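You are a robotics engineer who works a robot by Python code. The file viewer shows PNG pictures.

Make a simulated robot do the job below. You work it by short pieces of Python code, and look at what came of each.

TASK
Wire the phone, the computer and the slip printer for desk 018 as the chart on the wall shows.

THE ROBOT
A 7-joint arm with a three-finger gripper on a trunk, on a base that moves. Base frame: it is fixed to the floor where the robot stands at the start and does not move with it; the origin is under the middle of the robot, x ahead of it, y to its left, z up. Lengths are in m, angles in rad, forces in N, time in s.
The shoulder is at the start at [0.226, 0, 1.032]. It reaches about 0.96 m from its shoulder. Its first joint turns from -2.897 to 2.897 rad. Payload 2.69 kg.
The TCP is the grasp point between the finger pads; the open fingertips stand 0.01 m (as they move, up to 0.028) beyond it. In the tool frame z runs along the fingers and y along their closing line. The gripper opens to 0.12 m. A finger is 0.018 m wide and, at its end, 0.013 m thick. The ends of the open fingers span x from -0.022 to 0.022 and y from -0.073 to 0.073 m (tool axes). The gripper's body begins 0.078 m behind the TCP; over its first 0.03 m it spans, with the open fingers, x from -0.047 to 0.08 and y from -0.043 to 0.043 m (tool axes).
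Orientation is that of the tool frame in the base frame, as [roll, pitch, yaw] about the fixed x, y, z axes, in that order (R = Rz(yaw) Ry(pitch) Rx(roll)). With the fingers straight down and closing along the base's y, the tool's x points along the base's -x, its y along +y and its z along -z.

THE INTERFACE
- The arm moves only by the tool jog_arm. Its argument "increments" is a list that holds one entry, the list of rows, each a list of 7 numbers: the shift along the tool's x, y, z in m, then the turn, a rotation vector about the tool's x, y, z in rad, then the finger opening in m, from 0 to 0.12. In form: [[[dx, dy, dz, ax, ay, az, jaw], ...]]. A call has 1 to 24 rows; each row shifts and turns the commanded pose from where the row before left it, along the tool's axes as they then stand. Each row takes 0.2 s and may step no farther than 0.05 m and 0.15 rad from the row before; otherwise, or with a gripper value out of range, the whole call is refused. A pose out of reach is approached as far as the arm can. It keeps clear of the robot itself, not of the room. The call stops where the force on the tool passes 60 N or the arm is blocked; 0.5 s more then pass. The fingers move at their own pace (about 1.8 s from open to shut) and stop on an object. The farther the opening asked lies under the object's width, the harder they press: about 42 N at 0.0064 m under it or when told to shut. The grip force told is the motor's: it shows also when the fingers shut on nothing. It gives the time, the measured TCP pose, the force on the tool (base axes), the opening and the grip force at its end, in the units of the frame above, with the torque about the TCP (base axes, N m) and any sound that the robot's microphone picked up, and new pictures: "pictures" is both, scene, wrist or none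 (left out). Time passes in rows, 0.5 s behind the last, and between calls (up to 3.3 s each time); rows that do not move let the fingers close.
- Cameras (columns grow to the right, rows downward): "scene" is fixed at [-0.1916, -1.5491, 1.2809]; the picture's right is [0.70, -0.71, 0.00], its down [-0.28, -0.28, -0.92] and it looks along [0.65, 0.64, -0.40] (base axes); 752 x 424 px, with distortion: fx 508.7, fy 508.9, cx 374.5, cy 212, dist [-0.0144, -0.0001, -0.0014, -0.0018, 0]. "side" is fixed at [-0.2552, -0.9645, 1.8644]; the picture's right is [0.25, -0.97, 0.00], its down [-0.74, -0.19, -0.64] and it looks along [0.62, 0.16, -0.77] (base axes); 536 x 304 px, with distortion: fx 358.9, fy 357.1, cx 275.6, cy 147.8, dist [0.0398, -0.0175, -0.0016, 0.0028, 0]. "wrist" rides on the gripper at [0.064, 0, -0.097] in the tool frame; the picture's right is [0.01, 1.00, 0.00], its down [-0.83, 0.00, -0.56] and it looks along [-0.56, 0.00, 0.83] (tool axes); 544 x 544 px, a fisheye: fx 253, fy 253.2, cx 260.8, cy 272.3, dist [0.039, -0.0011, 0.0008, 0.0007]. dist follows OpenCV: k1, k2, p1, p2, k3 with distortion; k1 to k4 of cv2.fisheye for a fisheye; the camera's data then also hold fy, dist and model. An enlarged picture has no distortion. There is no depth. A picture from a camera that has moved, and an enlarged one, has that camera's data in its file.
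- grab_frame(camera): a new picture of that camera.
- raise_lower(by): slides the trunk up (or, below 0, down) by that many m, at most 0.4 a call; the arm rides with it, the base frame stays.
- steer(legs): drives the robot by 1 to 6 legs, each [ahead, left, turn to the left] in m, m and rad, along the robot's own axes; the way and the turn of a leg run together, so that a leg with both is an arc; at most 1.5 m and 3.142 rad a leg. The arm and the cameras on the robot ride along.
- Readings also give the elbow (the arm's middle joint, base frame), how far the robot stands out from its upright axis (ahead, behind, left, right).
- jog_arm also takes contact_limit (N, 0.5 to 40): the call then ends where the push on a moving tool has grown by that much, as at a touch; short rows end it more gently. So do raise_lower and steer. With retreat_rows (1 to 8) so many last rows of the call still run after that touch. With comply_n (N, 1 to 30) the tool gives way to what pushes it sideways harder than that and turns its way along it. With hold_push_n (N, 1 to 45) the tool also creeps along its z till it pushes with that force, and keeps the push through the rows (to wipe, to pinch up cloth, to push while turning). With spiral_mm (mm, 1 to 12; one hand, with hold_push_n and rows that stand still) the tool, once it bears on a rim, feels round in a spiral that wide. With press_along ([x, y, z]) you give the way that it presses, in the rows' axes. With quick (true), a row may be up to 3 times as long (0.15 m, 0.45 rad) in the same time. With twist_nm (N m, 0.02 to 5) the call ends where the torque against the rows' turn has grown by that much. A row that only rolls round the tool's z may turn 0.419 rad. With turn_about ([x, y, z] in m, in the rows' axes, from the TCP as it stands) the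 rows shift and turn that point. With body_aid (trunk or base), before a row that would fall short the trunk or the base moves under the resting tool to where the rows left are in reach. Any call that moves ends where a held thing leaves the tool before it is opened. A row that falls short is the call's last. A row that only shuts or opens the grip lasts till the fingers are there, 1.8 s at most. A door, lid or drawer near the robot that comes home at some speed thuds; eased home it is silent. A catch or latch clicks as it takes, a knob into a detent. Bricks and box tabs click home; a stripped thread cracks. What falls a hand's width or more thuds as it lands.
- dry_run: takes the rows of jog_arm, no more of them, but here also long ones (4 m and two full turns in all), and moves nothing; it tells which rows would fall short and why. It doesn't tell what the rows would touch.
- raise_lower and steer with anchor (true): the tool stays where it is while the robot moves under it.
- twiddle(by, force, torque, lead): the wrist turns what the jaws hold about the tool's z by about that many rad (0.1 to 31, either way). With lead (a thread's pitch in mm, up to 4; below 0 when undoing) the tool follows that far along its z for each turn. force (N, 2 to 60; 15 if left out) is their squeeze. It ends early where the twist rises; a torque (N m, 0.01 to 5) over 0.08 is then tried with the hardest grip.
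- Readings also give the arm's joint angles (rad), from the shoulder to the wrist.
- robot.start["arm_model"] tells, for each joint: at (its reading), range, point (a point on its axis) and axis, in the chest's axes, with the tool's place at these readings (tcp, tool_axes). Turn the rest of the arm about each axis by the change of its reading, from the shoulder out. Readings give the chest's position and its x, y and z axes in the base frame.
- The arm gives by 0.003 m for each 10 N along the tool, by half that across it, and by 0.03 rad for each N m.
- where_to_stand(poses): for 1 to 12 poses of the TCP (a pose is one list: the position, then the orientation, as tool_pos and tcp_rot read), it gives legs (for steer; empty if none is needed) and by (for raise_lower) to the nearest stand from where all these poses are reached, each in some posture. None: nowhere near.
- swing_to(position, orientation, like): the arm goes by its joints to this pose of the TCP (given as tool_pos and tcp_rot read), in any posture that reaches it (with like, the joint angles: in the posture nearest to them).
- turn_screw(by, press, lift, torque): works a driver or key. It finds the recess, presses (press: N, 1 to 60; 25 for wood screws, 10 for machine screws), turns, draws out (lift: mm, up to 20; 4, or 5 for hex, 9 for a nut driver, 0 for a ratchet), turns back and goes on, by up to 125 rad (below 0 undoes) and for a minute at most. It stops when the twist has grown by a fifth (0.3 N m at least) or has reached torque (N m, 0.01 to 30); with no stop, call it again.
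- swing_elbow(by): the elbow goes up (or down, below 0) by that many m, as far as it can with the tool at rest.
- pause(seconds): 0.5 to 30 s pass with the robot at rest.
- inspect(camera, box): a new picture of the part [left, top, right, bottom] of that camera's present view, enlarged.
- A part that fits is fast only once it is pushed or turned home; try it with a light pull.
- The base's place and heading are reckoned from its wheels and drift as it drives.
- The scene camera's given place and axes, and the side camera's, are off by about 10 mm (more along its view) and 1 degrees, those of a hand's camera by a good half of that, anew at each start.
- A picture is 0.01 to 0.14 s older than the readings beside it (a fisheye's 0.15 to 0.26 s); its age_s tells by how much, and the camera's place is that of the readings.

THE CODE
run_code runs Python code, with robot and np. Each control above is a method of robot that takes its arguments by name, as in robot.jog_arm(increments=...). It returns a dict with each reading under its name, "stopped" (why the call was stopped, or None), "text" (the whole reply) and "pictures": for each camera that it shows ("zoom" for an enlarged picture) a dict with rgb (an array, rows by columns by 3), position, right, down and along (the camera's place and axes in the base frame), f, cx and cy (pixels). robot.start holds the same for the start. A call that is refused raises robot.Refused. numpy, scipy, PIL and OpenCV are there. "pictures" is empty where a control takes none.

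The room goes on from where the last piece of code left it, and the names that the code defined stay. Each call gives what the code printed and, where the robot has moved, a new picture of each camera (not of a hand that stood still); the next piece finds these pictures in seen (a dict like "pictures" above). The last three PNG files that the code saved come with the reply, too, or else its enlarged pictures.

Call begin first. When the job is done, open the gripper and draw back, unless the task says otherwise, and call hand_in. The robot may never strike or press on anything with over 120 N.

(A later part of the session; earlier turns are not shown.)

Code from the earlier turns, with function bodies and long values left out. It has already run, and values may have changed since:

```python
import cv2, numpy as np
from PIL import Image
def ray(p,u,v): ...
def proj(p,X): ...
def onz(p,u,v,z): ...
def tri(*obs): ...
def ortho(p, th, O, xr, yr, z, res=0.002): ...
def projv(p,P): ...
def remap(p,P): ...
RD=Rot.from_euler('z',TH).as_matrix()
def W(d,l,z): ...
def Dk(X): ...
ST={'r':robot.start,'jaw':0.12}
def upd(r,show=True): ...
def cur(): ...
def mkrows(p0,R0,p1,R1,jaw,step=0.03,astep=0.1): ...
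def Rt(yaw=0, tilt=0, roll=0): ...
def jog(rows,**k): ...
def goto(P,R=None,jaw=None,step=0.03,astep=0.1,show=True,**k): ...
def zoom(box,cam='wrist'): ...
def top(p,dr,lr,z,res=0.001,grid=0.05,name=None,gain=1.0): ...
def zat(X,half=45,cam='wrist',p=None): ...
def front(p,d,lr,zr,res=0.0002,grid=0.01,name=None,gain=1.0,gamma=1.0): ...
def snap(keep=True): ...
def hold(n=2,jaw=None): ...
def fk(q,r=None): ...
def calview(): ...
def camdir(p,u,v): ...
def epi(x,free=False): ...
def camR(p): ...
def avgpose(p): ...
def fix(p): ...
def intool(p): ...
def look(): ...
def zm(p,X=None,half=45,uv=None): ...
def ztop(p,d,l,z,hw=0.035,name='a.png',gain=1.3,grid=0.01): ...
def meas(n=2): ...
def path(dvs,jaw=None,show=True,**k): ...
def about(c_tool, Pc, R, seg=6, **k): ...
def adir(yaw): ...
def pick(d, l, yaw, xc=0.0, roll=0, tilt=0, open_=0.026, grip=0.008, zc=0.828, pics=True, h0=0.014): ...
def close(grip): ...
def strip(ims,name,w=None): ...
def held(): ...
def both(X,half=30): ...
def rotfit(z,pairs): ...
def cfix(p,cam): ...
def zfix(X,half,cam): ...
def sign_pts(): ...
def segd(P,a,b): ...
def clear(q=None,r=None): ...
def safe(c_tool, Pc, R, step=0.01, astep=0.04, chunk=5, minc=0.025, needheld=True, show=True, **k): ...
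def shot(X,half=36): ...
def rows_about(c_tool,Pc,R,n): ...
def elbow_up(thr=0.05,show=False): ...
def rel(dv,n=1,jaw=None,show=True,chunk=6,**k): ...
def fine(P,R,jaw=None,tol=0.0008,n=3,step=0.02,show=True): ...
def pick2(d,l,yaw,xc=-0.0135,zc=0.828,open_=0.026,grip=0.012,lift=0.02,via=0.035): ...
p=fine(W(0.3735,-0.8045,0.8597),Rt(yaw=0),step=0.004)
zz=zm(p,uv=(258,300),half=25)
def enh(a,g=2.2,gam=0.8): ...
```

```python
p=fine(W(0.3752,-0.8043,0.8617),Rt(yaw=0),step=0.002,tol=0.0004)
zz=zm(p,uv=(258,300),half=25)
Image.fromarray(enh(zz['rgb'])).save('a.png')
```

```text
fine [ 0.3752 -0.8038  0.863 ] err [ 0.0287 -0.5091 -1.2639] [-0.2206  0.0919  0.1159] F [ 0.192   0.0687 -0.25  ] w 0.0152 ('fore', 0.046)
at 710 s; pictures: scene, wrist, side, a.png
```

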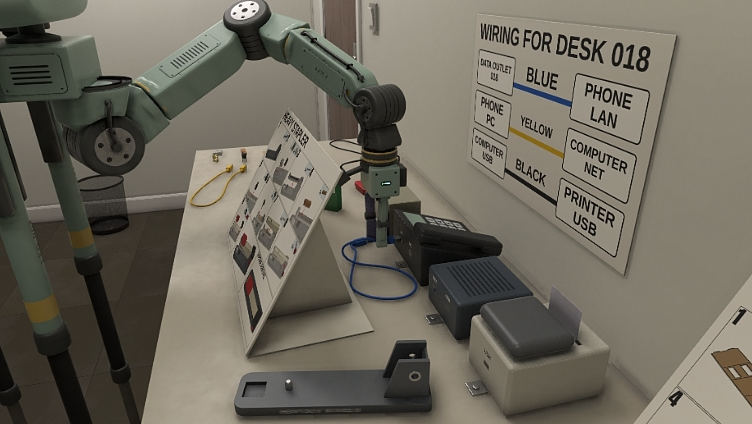

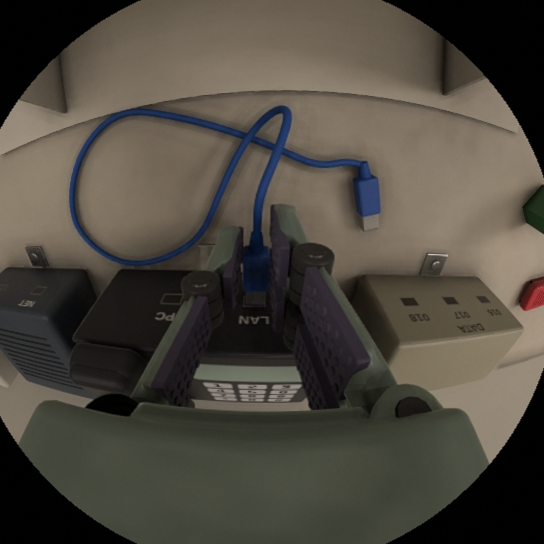

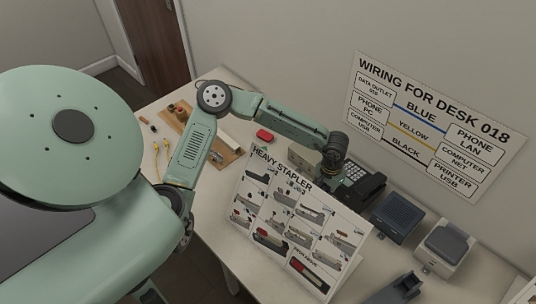

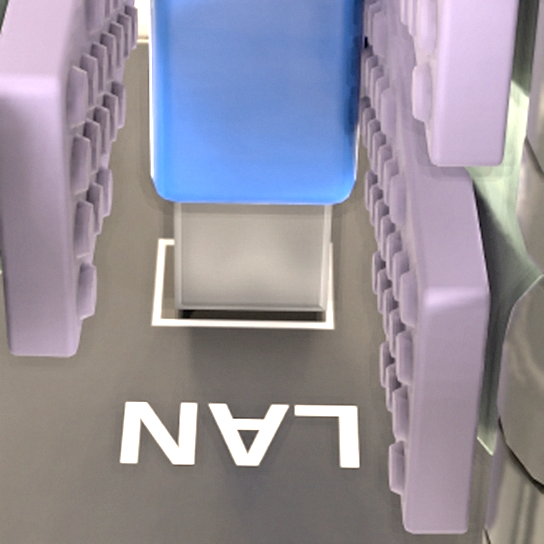

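```python
rel([0,-0.0006,-0.0006],1);p=meas(2);print(Dk(p['P']))
z1=zm(p,uv=(258,300),half=25)
r=rel([0.006,0,0],6,contact_limit=4)
p=meas(3);upd(ST['r'])
z2=zm(p,uv=(258,300),half=25)
strip([enh(z1['rgb']),enh(z2['rgb'])],'a.png',544)
```

```text
t 710.9 stop None desk [ 0.3743 -0.8043  0.8619] F [0.5827 0.5835 1.2   ] w 0.0152 ff 15.4
   clear ('fore', 0.044)
[ 0.3741 -0.8046  0.8619]
t 712.9 stop None desk [ 0.3797 -0.8038  0.862 ] F [-2.7963  1.3531 -1.    ] w 0.0152 ff 15.9
   clear ('fore', 0.025)
t 713.6 stop None desk [ 0.3802 -0.8036  0.8621] F [-2.3846  1.2504 -2.5   ] w 0.0152 ff 15.8
at 714 s; pictures: scene, wrist, side, a.png
```

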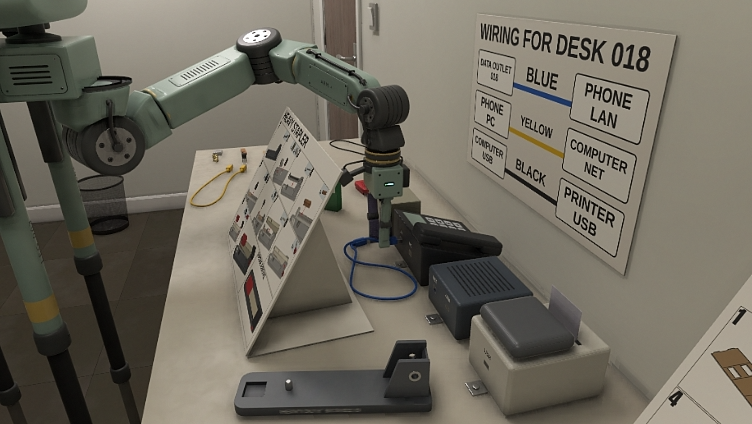

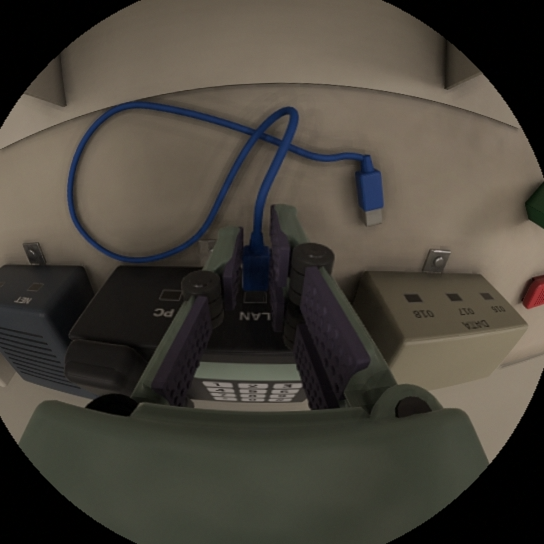

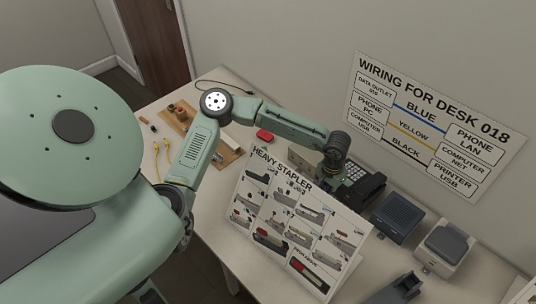

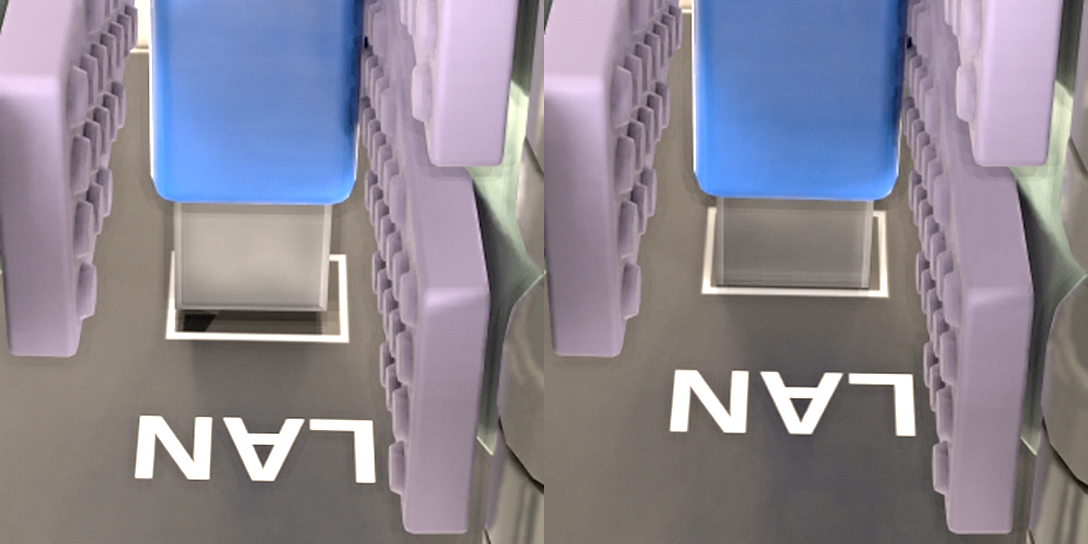

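```python
elbow_up(0.045,True);hold(2);upd(ST['r'])
r=rel([0.004,0,-0.0005],4,contact_limit=6)
p=meas(3);upd(ST['r']);print(ST['r']['text'])
z2=zm(p,uv=(258,300),half=25)
Image.fromarray(enh(z2['rgb'])).save('a.png')
```

```text
elbow up [ 0.1955 -0.5162  1.2009] {'upper': 0.116, 'elbow': 0.104, 'fore': 0.049, 'wrist': 0.068, 'hand': 0.068, 'cam': 0.076, 'fing': 0.124}
t 715.0 stop None desk [ 0.3803 -0.8042  0.8627] F [-2.5388  0.9245 -1.7   ] w 0.0152 ff 15.4
t 716.1 stop None desk [ 0.3829 -0.8042  0.8624] F [-3.4313  2.0215 -1.8   ] w 0.0152 ff 15.6
   clear ('fore', 0.039)
t 716.8 stop None desk [ 0.383  -0.8041  0.8624] F [-4.0659  2.1069 -0.5   ] w 0.0152 ff 16.7
t: 716.8
tool_pos: [0.4171, -0.9635, 0.8624]
tcp_rot: [3.138, -0.004, 2.601]
wrist_force: [-2.4, 3.9, -0.5]
mean force: [-2.44, 3.54, -0.49]
wrist_torque: [0.08, 0.09, 0.06]
width: 0.0152
finger_force: 16.7
joint angles: [-0.531, 2.002, 1.77, 1.758, -1.972, -1.319, -1.124]
elbow: [0.4196, -0.6081, 1.1757]
joints allow a turn about the tool's z of: [4.189, -1.92]
trunk travel left (down, up): [-0.609, 0.004]
robot x, y, heading: [-0.1077, -0.462, -0.539]
stands out: [0.756, 0.306, 0.306, 0.306]
chest position: [0.0032, -0.5247, 1.0315]
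chest axes: [[0.86, -0.5103, 0.0002], [0.5103, 0.86, -0.0001], [-0.0001, 0.0002, 1.0]]
at 717 s; pictures: scene, wrist, side, a.png
```

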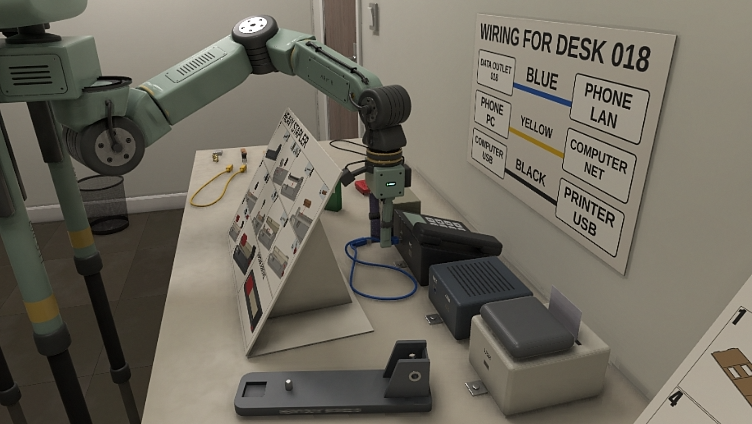

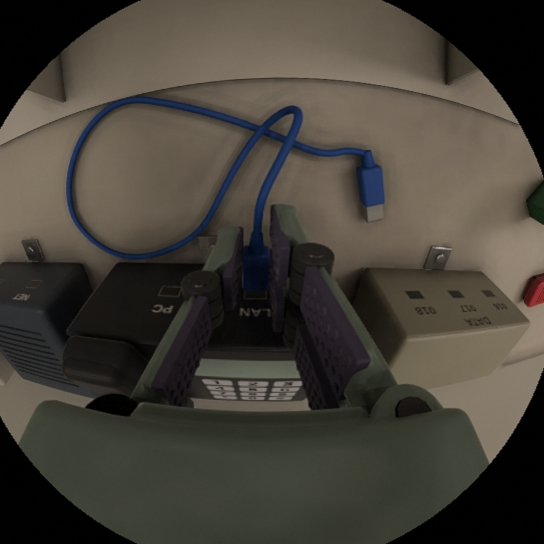

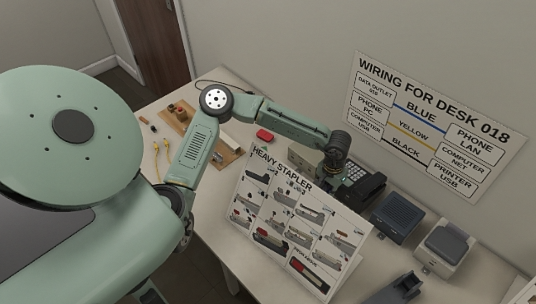

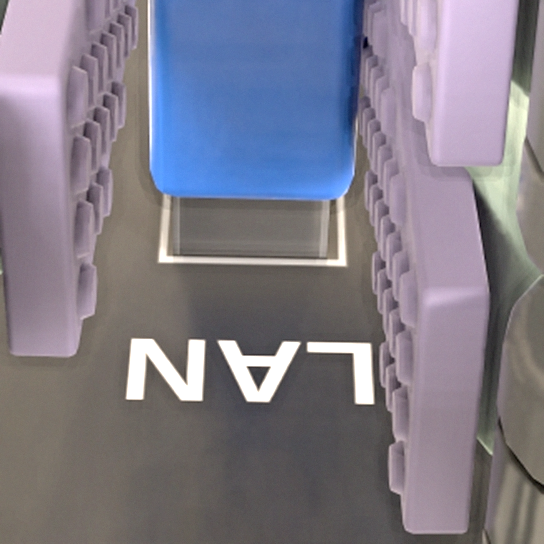

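```python
def snd():
    r=ST['r'];return [l for l in r['text'].split('\n') if any(w in l.lower() for w in ('sound','click','heard','thud','micro'))]
def Fm(): return RD.T@np.array(ST['r'].get('mean force',ST['r']['wrist_force']))
ims=[]
for k in range(4):
    elbow_up(0.04)
    r=rel([0.002,0,0],2,contact_limit=6,show=False);s=snd();st=r['stopped']
    p=meas(3);print(k,Dk(p['P']),Fm(),st,s,snd(),ST['r']['width'])
    ims.append(enh(zm(p,uv=(258,296),half=25)['rgb']))
    if Fm()[0]<-11 or st: break
strip(ims,'a.png',400)
```

```text
0 [ 0.3849 -0.8052  0.8609] [-7.0044  3.3278  0.28  ] None [] [] 0.0152
1 [ 0.3859 -0.8041  0.8614] [-9.2228  2.0882  0.38  ] None [] [] 0.0152
2 [ 0.3858 -0.8043  0.8614] [-13.1815   2.9294   0.28  ] None [] [] 0.0152
at 722 s; pictures: scene, wrist, side, a.png
```

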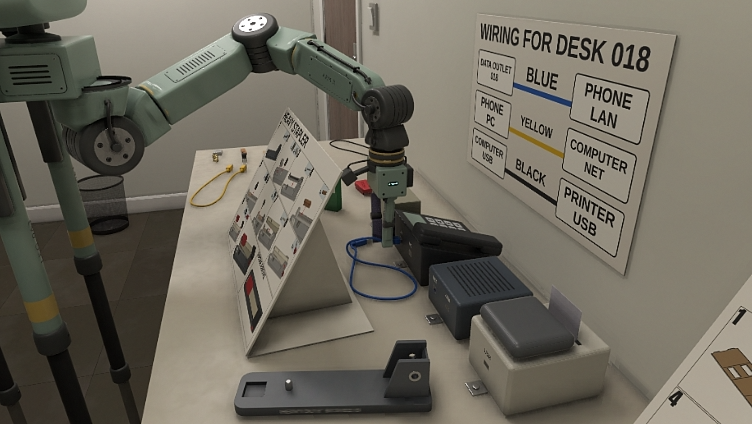

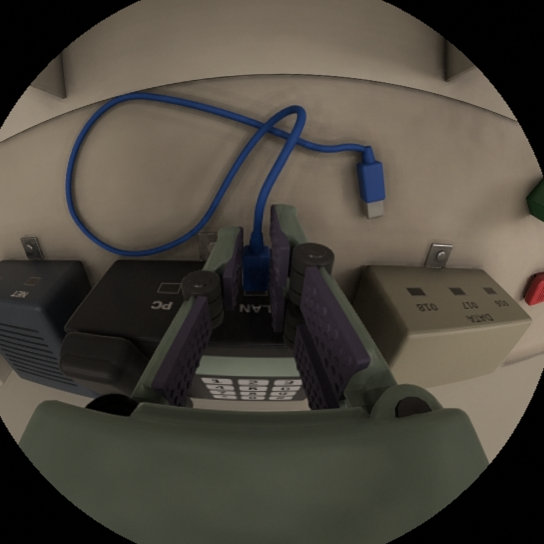

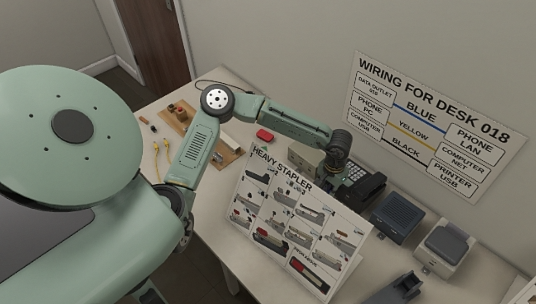

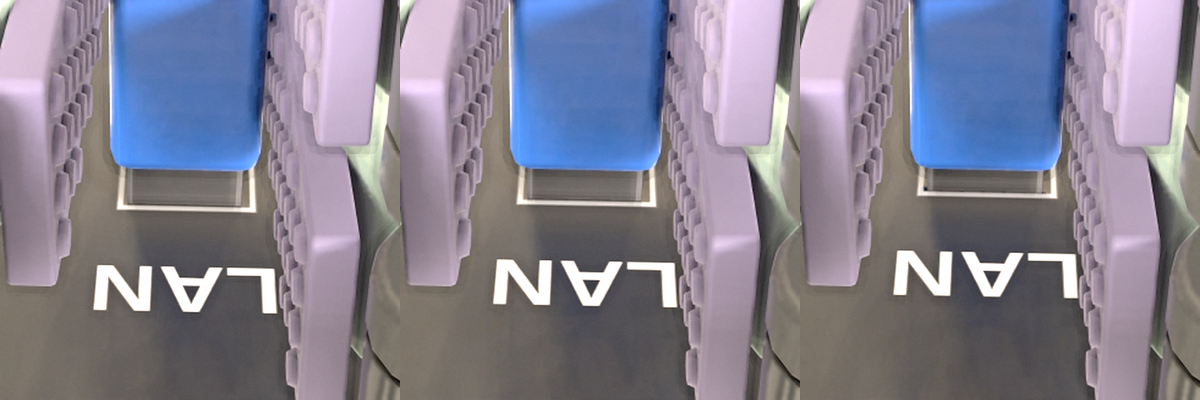

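```python
ims=[]
rel([0,0.0006,0],1,show=False)
for k in range(4):
    r=rel([0.0012,0,0],2,show=False);s=snd();st=r['stopped']
    p=meas(3);print(k,Dk(p['P']),Fm(),st,s,snd(),ST['r']['width'],min(clear().values()))
    ims.append(enh(zm(p,uv=(258,296),half=25)['rgb']))
    if Fm()[0]<-20 or st or s: break
strip(ims,'a.png',400)
print(r['text'])
```

```text
0 [ 0.3883 -0.8046  0.8613] [-10.4922   2.6087   0.15  ] None [] [] 0.0152 0.031
1 [ 0.3894 -0.8044  0.8621] [-9.9663  0.8598 -0.74  ] None ['heard: snap'] [] 0.0152 0.023
t: 724.7
tool_pos: [0.4229, -0.9668, 0.8615]
tcp_rot: [3.137, -0.01, 2.599]
wrist_force: [-7.6, 6.0, -1.7]
wrist_torque: [0.14, 0.17, 0.05]
width: 0.0152
finger_force: 16.3
joint angles: [-0.539, 1.888, 1.674, 1.728, -1.88, -1.433, -1.141]
elbow: [0.4331, -0.6086, 1.1387]
joints allow a turn about the tool's z of: [4.189, -1.92]
trunk travel left (down, up): [-0.609, 0.004]
robot x, y, heading: [-0.1077, -0.462, -0.539]
stands out: [0.763, 0.306, 0.306, 0.306]
chest position: [0.0036, -0.5252, 1.031]
chest axes: [[0.8599, -0.5104, 0.0005], [0.5104, 0.8599, -0.0001], [-0.0003, 0.0003, 1.0]]
heard: snap
at 725 s; pictures: scene, wrist, side, a.png
```

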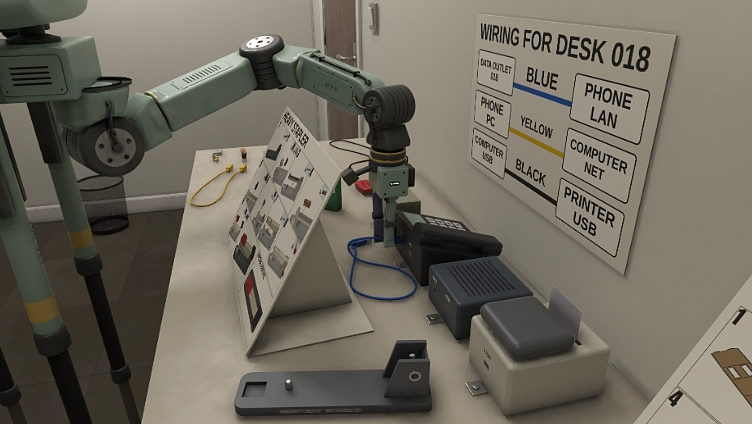

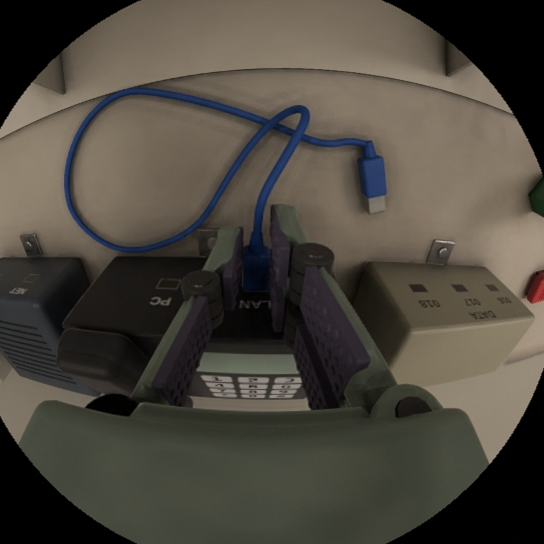

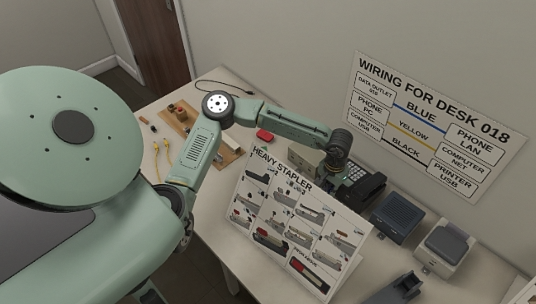

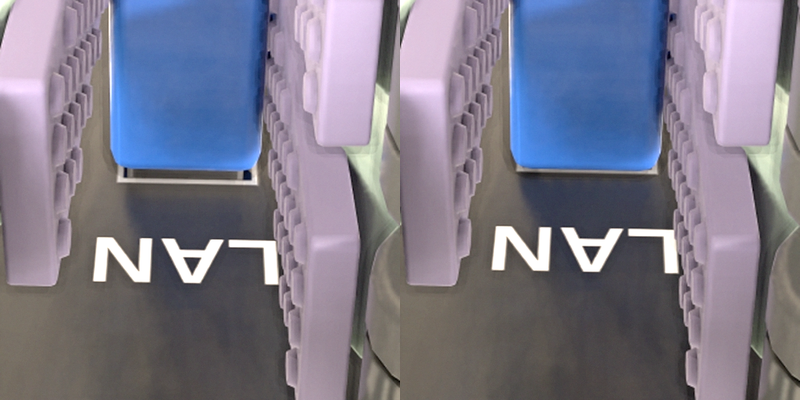

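```python
elbow_up(0.045,True)
ims=[]
r=rel([0.0012,0,0],2,show=False);p=meas(3);print('push',Dk(p['P']),Fm(),snd());ims.append(enh(zm(p,uv=(258,296),half=25)['rgb']))
for k in range(7):
    r=rel([-0.0012,0,0],1,show=False);s=snd();hold(3);print(k,Dk(cur()[0]),Fm(),s,snd())
    if Fm()[0]>4.0: break
    if k==3: elbow_up(0.04)
p=look();ims.append(enh(zm(p,uv=(258,296),half=25)['rgb']))
strip(ims,'a.png',450)
```

```text
elbow up [ 0.1992 -0.5138  1.1944] {'upper': 0.107, 'elbow': 0.094, 'fore': 0.049, 'wrist': 0.078, 'hand': 0.079, 'cam': 0.085, 'fing': 0.13}
push [ 0.3899 -0.8044  0.8621] [-11.9318   1.0437   0.17  ] []
0 [ 0.3904 -0.8039  0.8616] [-8.4177  0.787  -2.14  ] [] []
1 [ 0.3903 -0.804   0.8615] [-6.732   1.0299 -2.23  ] [] []
2 [ 0.3902 -0.804   0.8614] [-1.1255  0.747  -3.03  ] [] []
3 [ 0.3902 -0.804   0.8614] [-0.8043 -0.0983 -3.13  ] [] []
4 [ 0.3902 -0.8039  0.8613] [ 2.3534 -0.6742 -2.89  ] [] []
5 [ 0.3899 -0.8039  0.8612] [ 5.3334  0.4047 -0.68  ] [] []
at 736 s; pictures: scene, wrist, side, a.png
```

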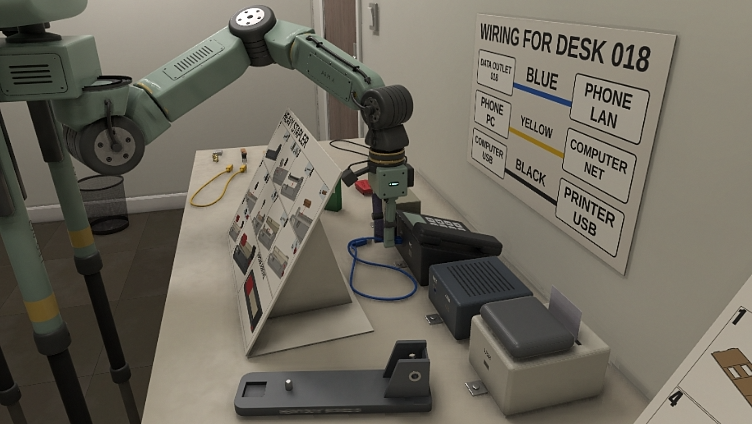

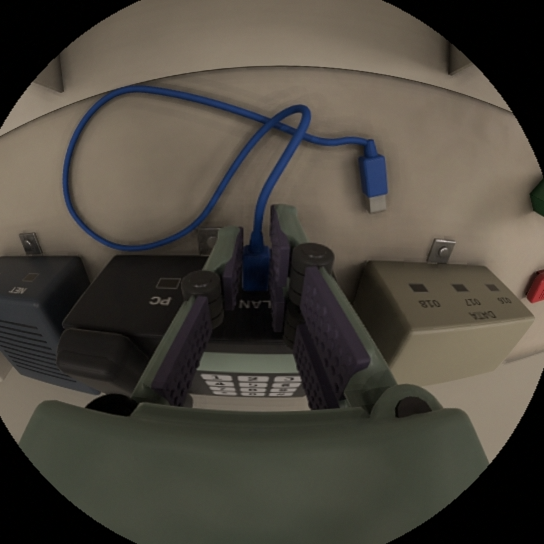

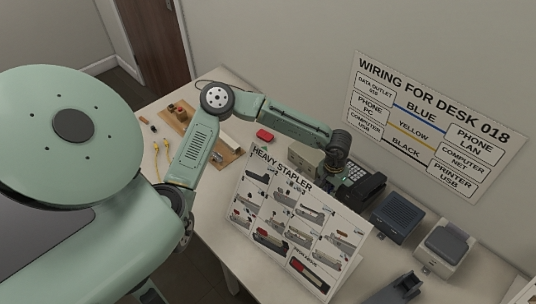

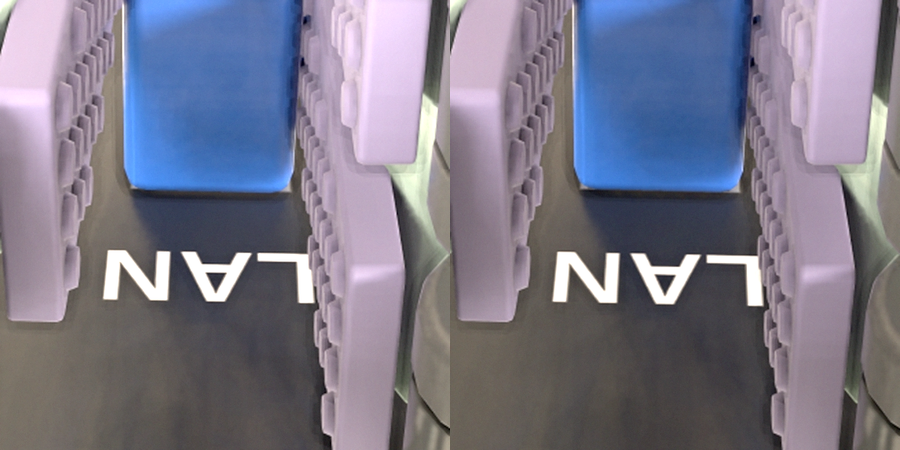

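```python
rel([0.0028,0,0],2,show=False);hold(3);print(Fm())
hold(1,0.026);hold(3);upd(ST['r'])
rel([-0.004,0,0.02],4);rel([-0.006,0,0.02],3)
p=fine(W(0.365,-0.76,0.905),Rt(yaw=0),n=1,step=0.012)
top(p,(0.27,0.44),(-0.95,-0.64),0.816,res=0.0003,name='a.png')
```

```text
[ 0.142   0.5403 -1.94  ]
t 738.1 stop None desk [ 0.3901 -0.804   0.8617] F [ 0.0511  0.4974 -0.3   ] w 0.0265 ff 0.0
t 739.3 stop None desk [ 0.3863 -0.8043  0.8809] F [-0.5658 -0.2233 -0.7   ] w 0.0265 ff 0.0
   clear ('fore', 0.035)
t 740.2 stop None desk [ 0.3795 -0.8024  0.9018] F [ 0.2748 -0.6515 -0.2   ] w 0.0265 ff 0.1
   clear ('fore', 0.04)
fine [ 0.3657 -0.7624  0.9047] err [-0.6942  2.3742  0.2981] [ 0.4245 -0.0667  0.1175] F [-0.4461  0.257   0.29  ] w 0.0265 ('cam', 0.044)
at 743 s; pictures: scene, wrist, side, a.png
```

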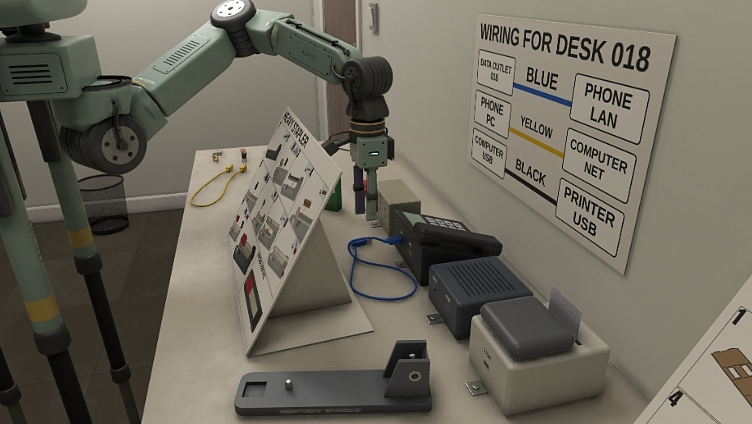

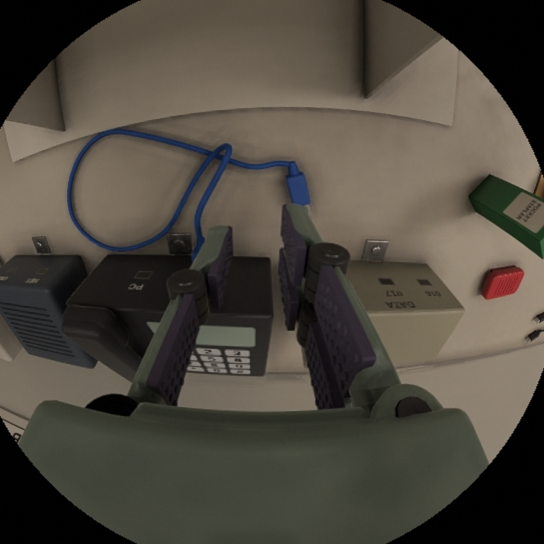

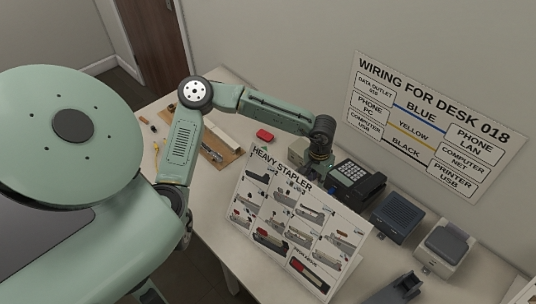

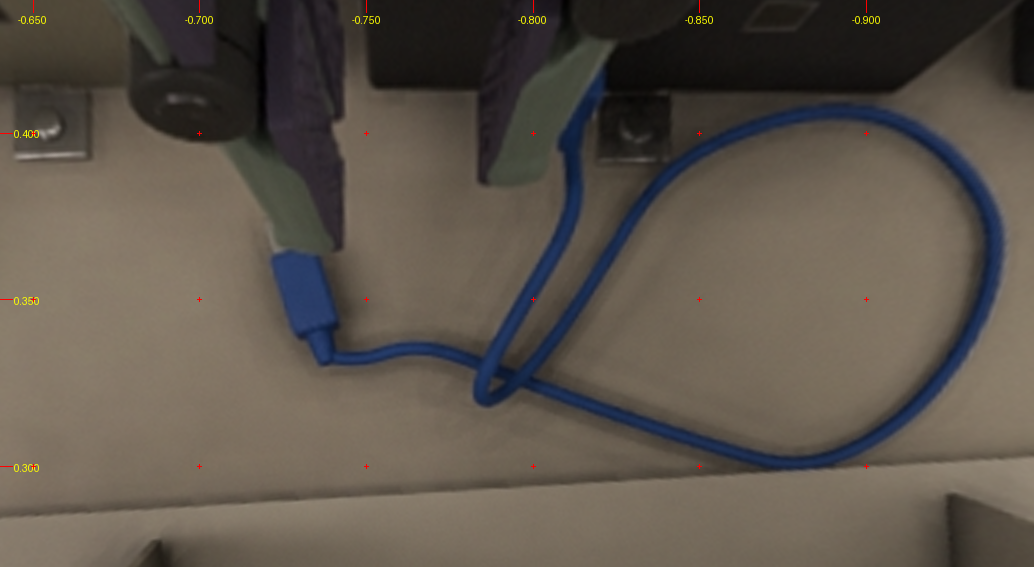

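```python
T=np.array([0.353,-0.7315,0])-0.012*adir(16)
hold(2,0.025)
p=fine(W(T[0]+0.012,T[1],0.875),Rt(yaw=16),n=1,step=0.01)
elbow_up(0.06,True)
p=fine(W(T[0],T[1],0.848),Rt(yaw=16),step=0.008);print(clear())
ztop(p,0.353,-0.7315,0.816,0.03,'a.png')
Image.fromarray(zm(p,uv=(261,240),half=70)['rgb']).save('b.png')
```

```text
fine [ 0.3525 -0.735   0.8749] err [1.0098 0.2409 0.0663] [-0.2512 -0.1703  0.1526] F [-0.4443  0.1764 -0.01  ] w 0.0253 ('hand', 0.044)
fine [ 0.3412 -0.7353  0.8487] err [ 0.2411  0.4443 -0.7409] [ 0.3519 -0.2204  0.1604] F [-0.0635  0.1252 -0.33  ] w 0.0253 ('fore', 0.021)
{'upper': 0.164, 'elbow': 0.16, 'fore': 0.021, 'wrist': 0.03, 'hand': 0.032, 'cam': 0.054, 'fing': 0.046}
at 751 s; pictures: scene, wrist, side, a.png, b.png
```

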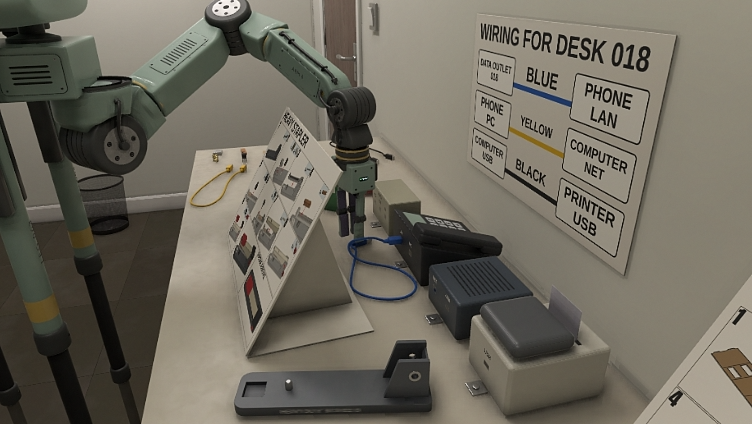

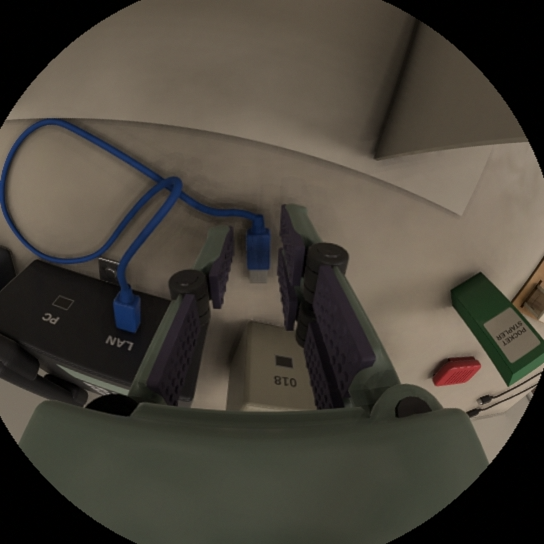

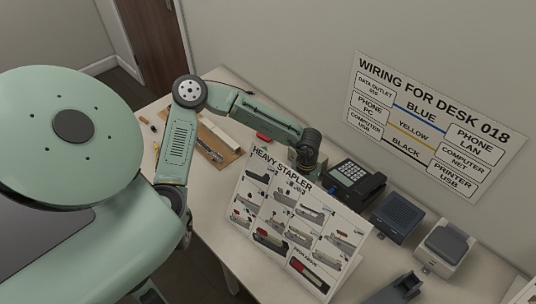

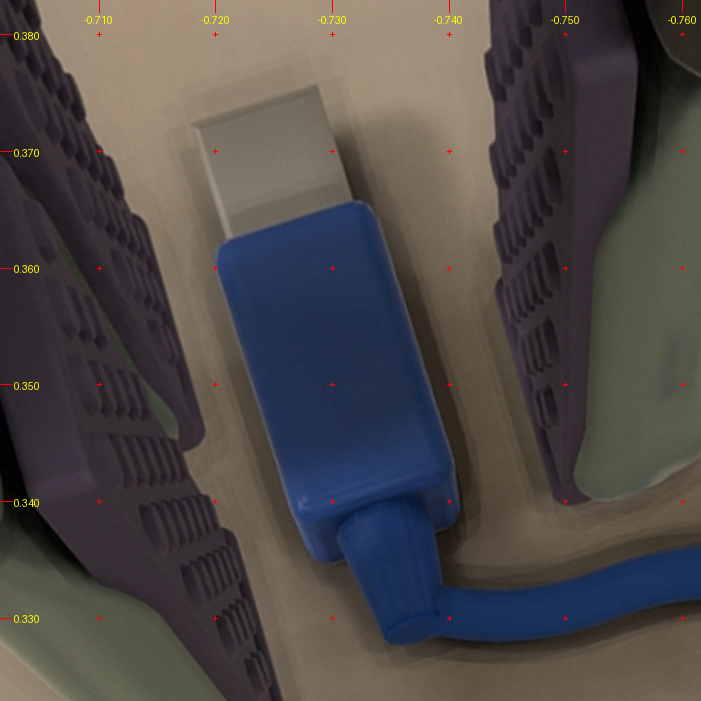

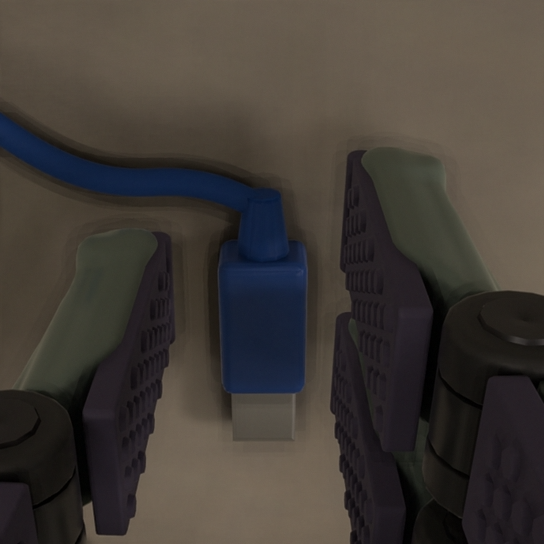

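```python
print(Dk(ST['r']['elbow']))
a=robot.inspect(camera='scene',box=[250,50,390,190])['pictures']['zoom']['rgb']
b=robot.inspect(camera='side',box=[230,90,340,200])['pictures']['zoom']['rgb']
strip([a,b],'a.png',600)
```

```text
[ 0.153  -0.4551  1.2132]
at 751 s; pictures: a.png
```

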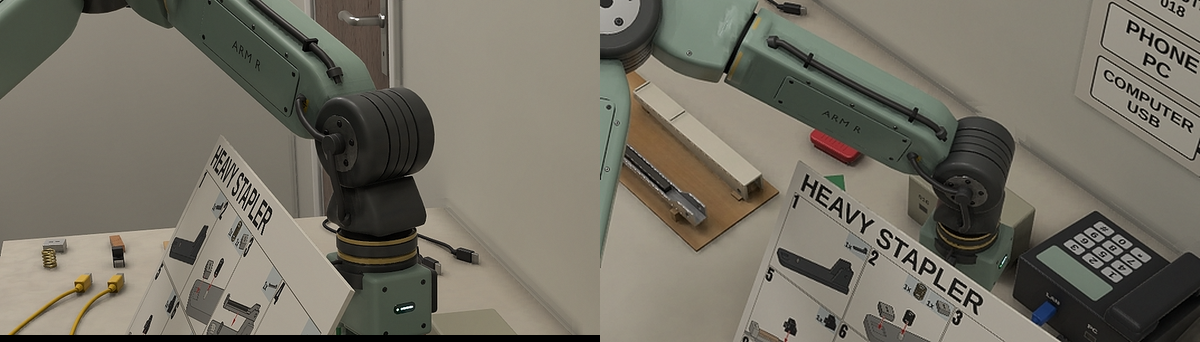

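```python
rel([0,0.0005,0],1,show=False)
r=rel([0,0,-0.026],16,contact_limit=3.5,chunk=3,show=True)
z=Dk(cur()[0])[2];print('touch z',z,r['stopped'])
p=look();ims=[zm(p,uv=(261,240),half=70)['rgb']]
if z<0.8305:
    close(0.012);elbow_up(0.045)
    rel([0,0,0.006],3,show=False);rel([0.008,0,0.016],4);p=meas(3);upd(ST['r']);ims.append(zm(p,uv=(261,240),half=70)['rgb'])
strip(ims,'a.png',500)
```

```text
t 760.5 stop stopped in row 3: the force on the tool changed by as much as was asked; the commanded pose now lies on the row's line, as far along as the tool got desk [ 0.3415 -0.7346  0.8299] F [ 0.3263 -0.7372  0.3   ] w 0.0253 ff 0.2
   clear ('fore', 0.014)
touch z 0.8298999999999999 stopped in row 3: the force on the tool changed by as much as was asked; the commanded pose now lies on the row's line, as far along as the tool got
t 762.1 stop None desk [ 0.3415 -0.7345  0.8298] F [-0.6346  0.0853 -0.5   ] w 0.0148 ff 15.0
t 764.8 stop None desk [ 0.3488 -0.7335  0.8505] F [ 0.3767  0.9263 -0.6   ] w 0.0148 ff 14.7
   clear ('fore', 0.019)
t 765.4 stop None desk [ 0.3485 -0.7335  0.8505] F [-0.0004  0.5831  0.1   ] w 0.0148 ff 14.9
at 765 s; pictures: scene, wrist, side, a.png
```

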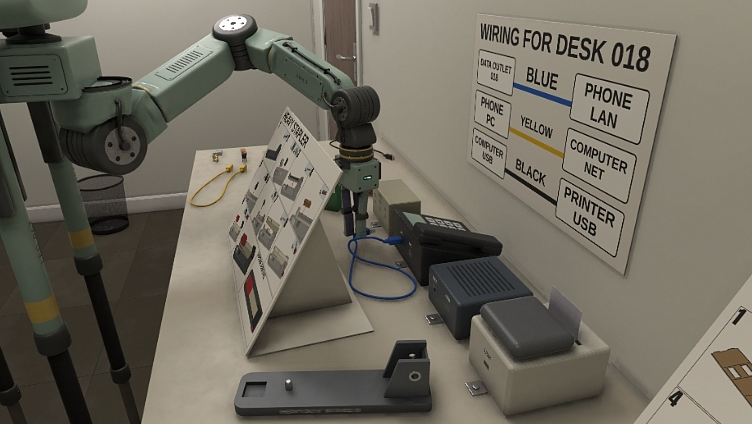

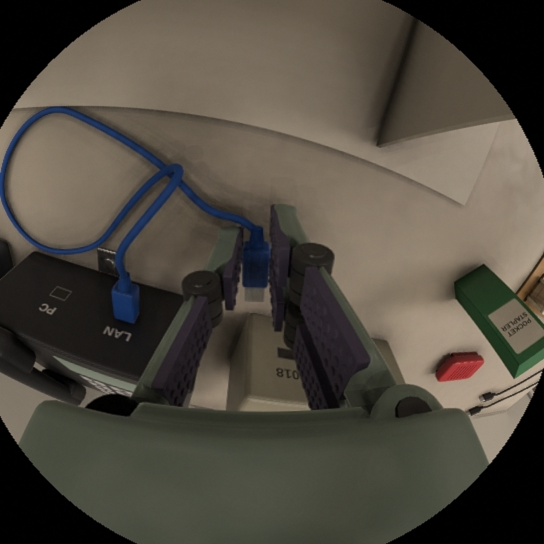

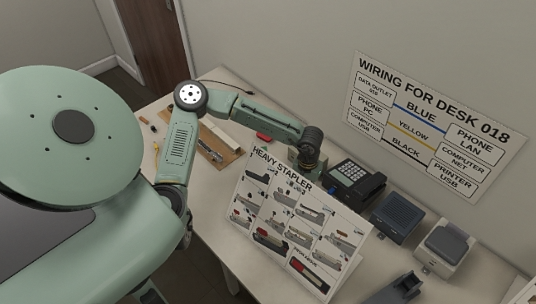

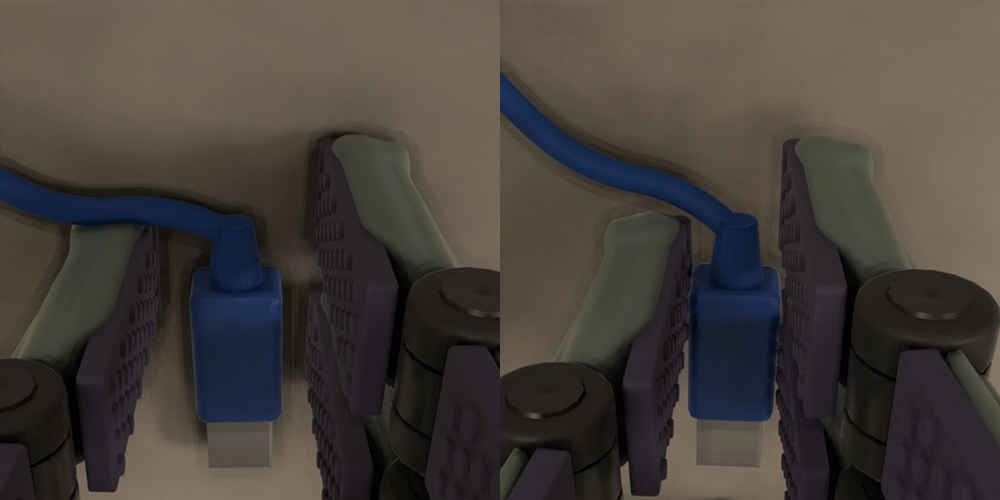

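```python
elbow_up(0.06)
p=fine(W(0.364,-0.689,0.861),Rt(yaw=0),step=0.008);print(clear())
zz=zm(p,uv=(258,296),half=32);Image.fromarray(enh(zz['rgb'],1.5)).save('a.png')
front(p,0.417,(-0.73,-0.64),(0.80,0.885),res=0.00015,name='b.png',gain=1.5)
```

```text
fine [ 0.3642 -0.6893  0.8608] err [-0.232   0.3089  0.2104] [-0.036   0.0416  0.118 ] F [ 0.2505 -0.1645 -0.03  ] w 0.0148 ('fore', 0.037)
{'upper': 0.181, 'elbow': 0.182, 'fore': 0.037, 'wrist': 0.057, 'hand': 0.058, 'cam': 0.043, 'fing': 0.057}
at 773 s; pictures: scene, wrist, side, a.png, b.png
```

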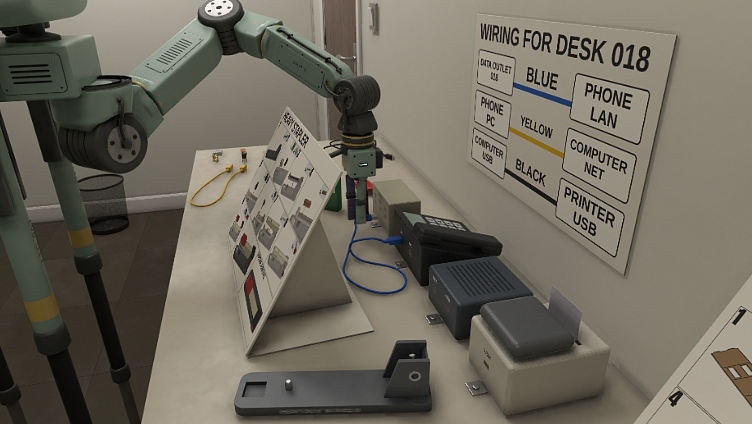

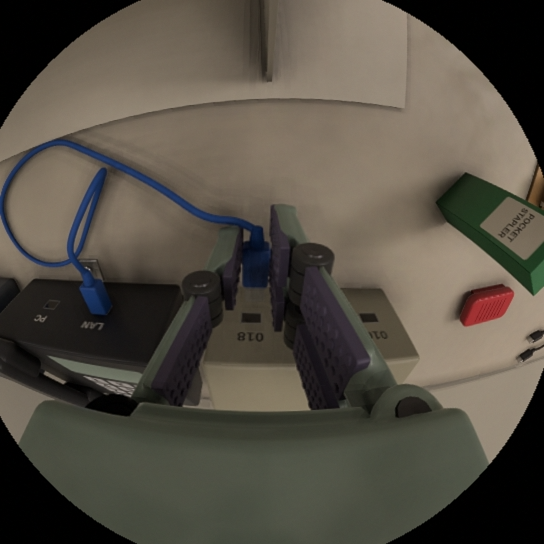

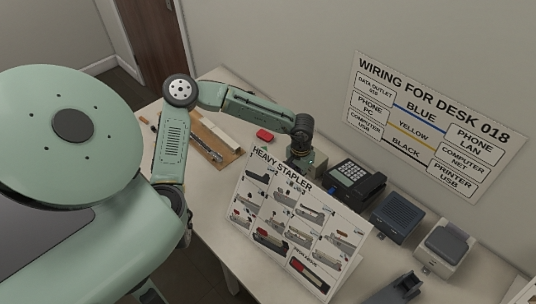

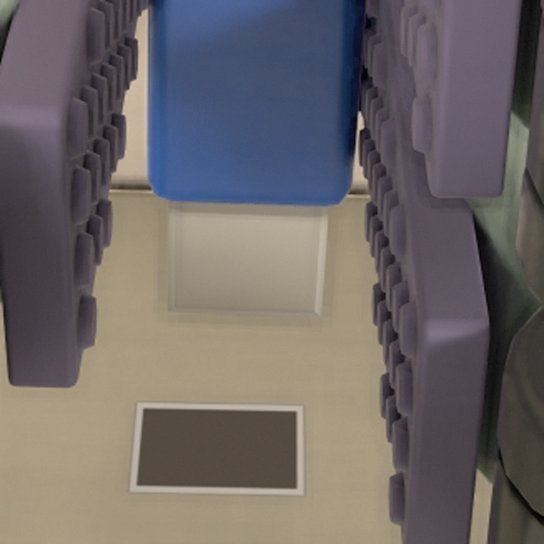

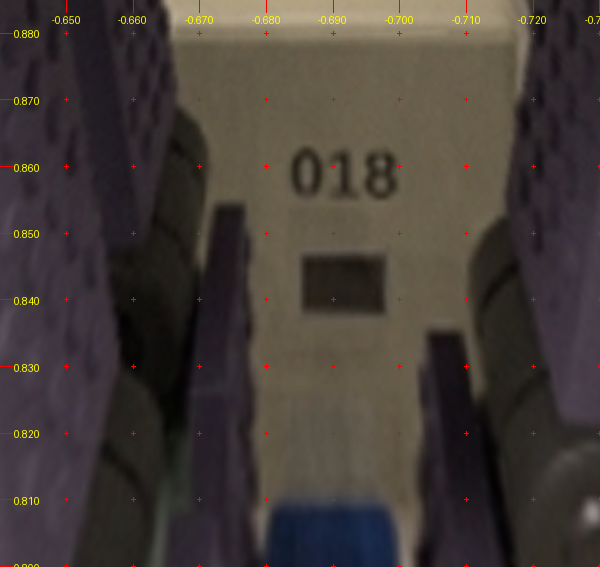

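```python
p=fine(W(0.374,-0.6913,0.863),Rt(yaw=0),step=0.004,tol=0.0006)
zz=zm(p,uv=(258,296),half=32);Image.fromarray(enh(zz['rgb'],1.5)).save('a.png')
```

```text
fine [ 0.3735 -0.6913  0.8629] err [ 0.4816 -0.0398  0.0944] [-0.0634  0.0558  0.1003] F [ 0.0946 -0.4681 -0.04  ] w 0.0148 ('fore', 0.042)
at 777 s; pictures: scene, wrist, side, a.png
```

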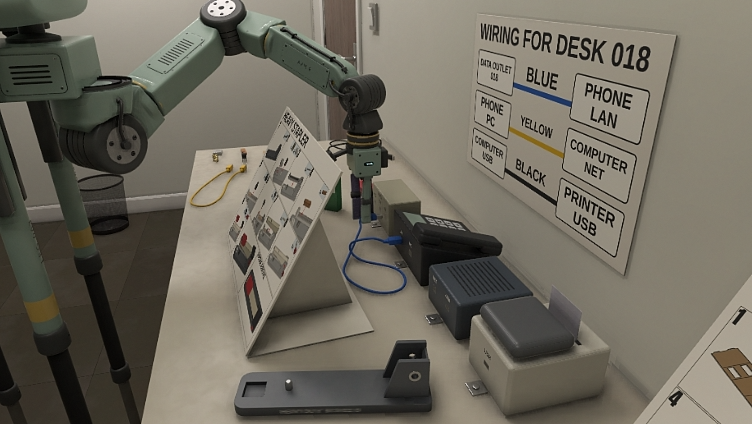

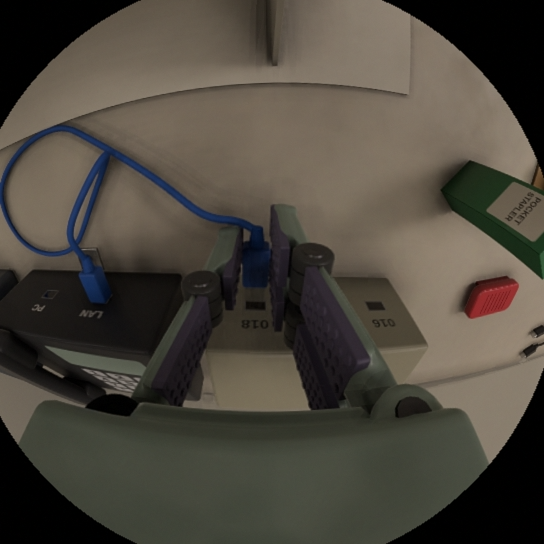

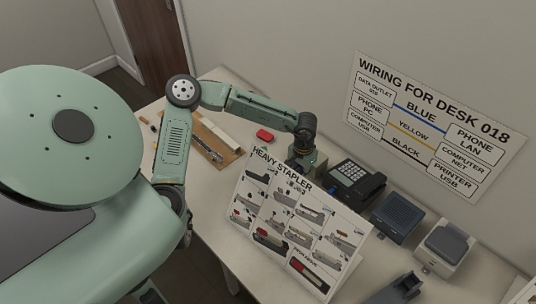

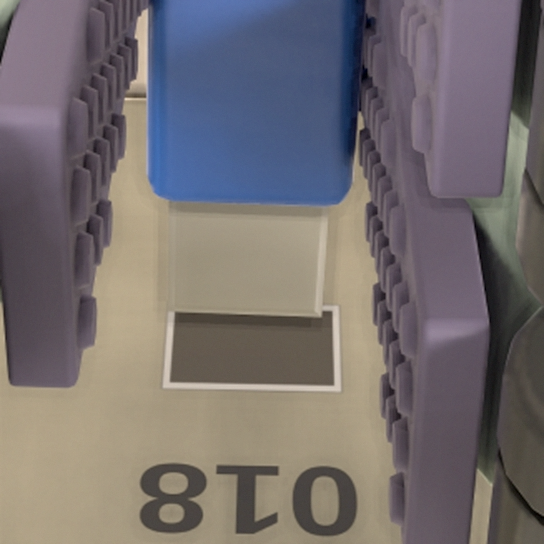

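```python
r=rel([0.0045,0.0004,0],4,contact_limit=3);p=meas(3);upd(ST['r'])
z1=zm(p,uv=(258,296),half=32)
elbow_up(0.045)
r=rel([0.004,0,0],4,contact_limit=3);p=meas(3);upd(ST['r'])
z2=zm(p,uv=(258,296),half=32)
strip([enh(z1['rgb'],1.5),enh(z2['rgb'],1.5)],'a.png',544)
```

```text
t 778.4 stop None desk [ 0.3788 -0.6911  0.8622] F [0.7545 0.1034 1.    ] w 0.0148 ff 15.7
   clear ('fore', 0.036)
t 779.0 stop None desk [ 0.3786 -0.6913  0.8622] F [-0.5143 -0.309   1.3   ] w 0.0148 ff 15.0
t 781.0 stop None desk [ 0.3803 -0.6904  0.8631] F [ 0.2406 -0.7887 -0.7   ] w 0.0148 ff 14.8
   clear ('fore', 0.041)
t 781.7 stop None desk [ 0.3805 -0.6903  0.8632] F [ 0.6004 -0.2226 -0.6   ] w 0.0148 ff 14.3
at 782 s; pictures: scene, wrist, side, a.png
```

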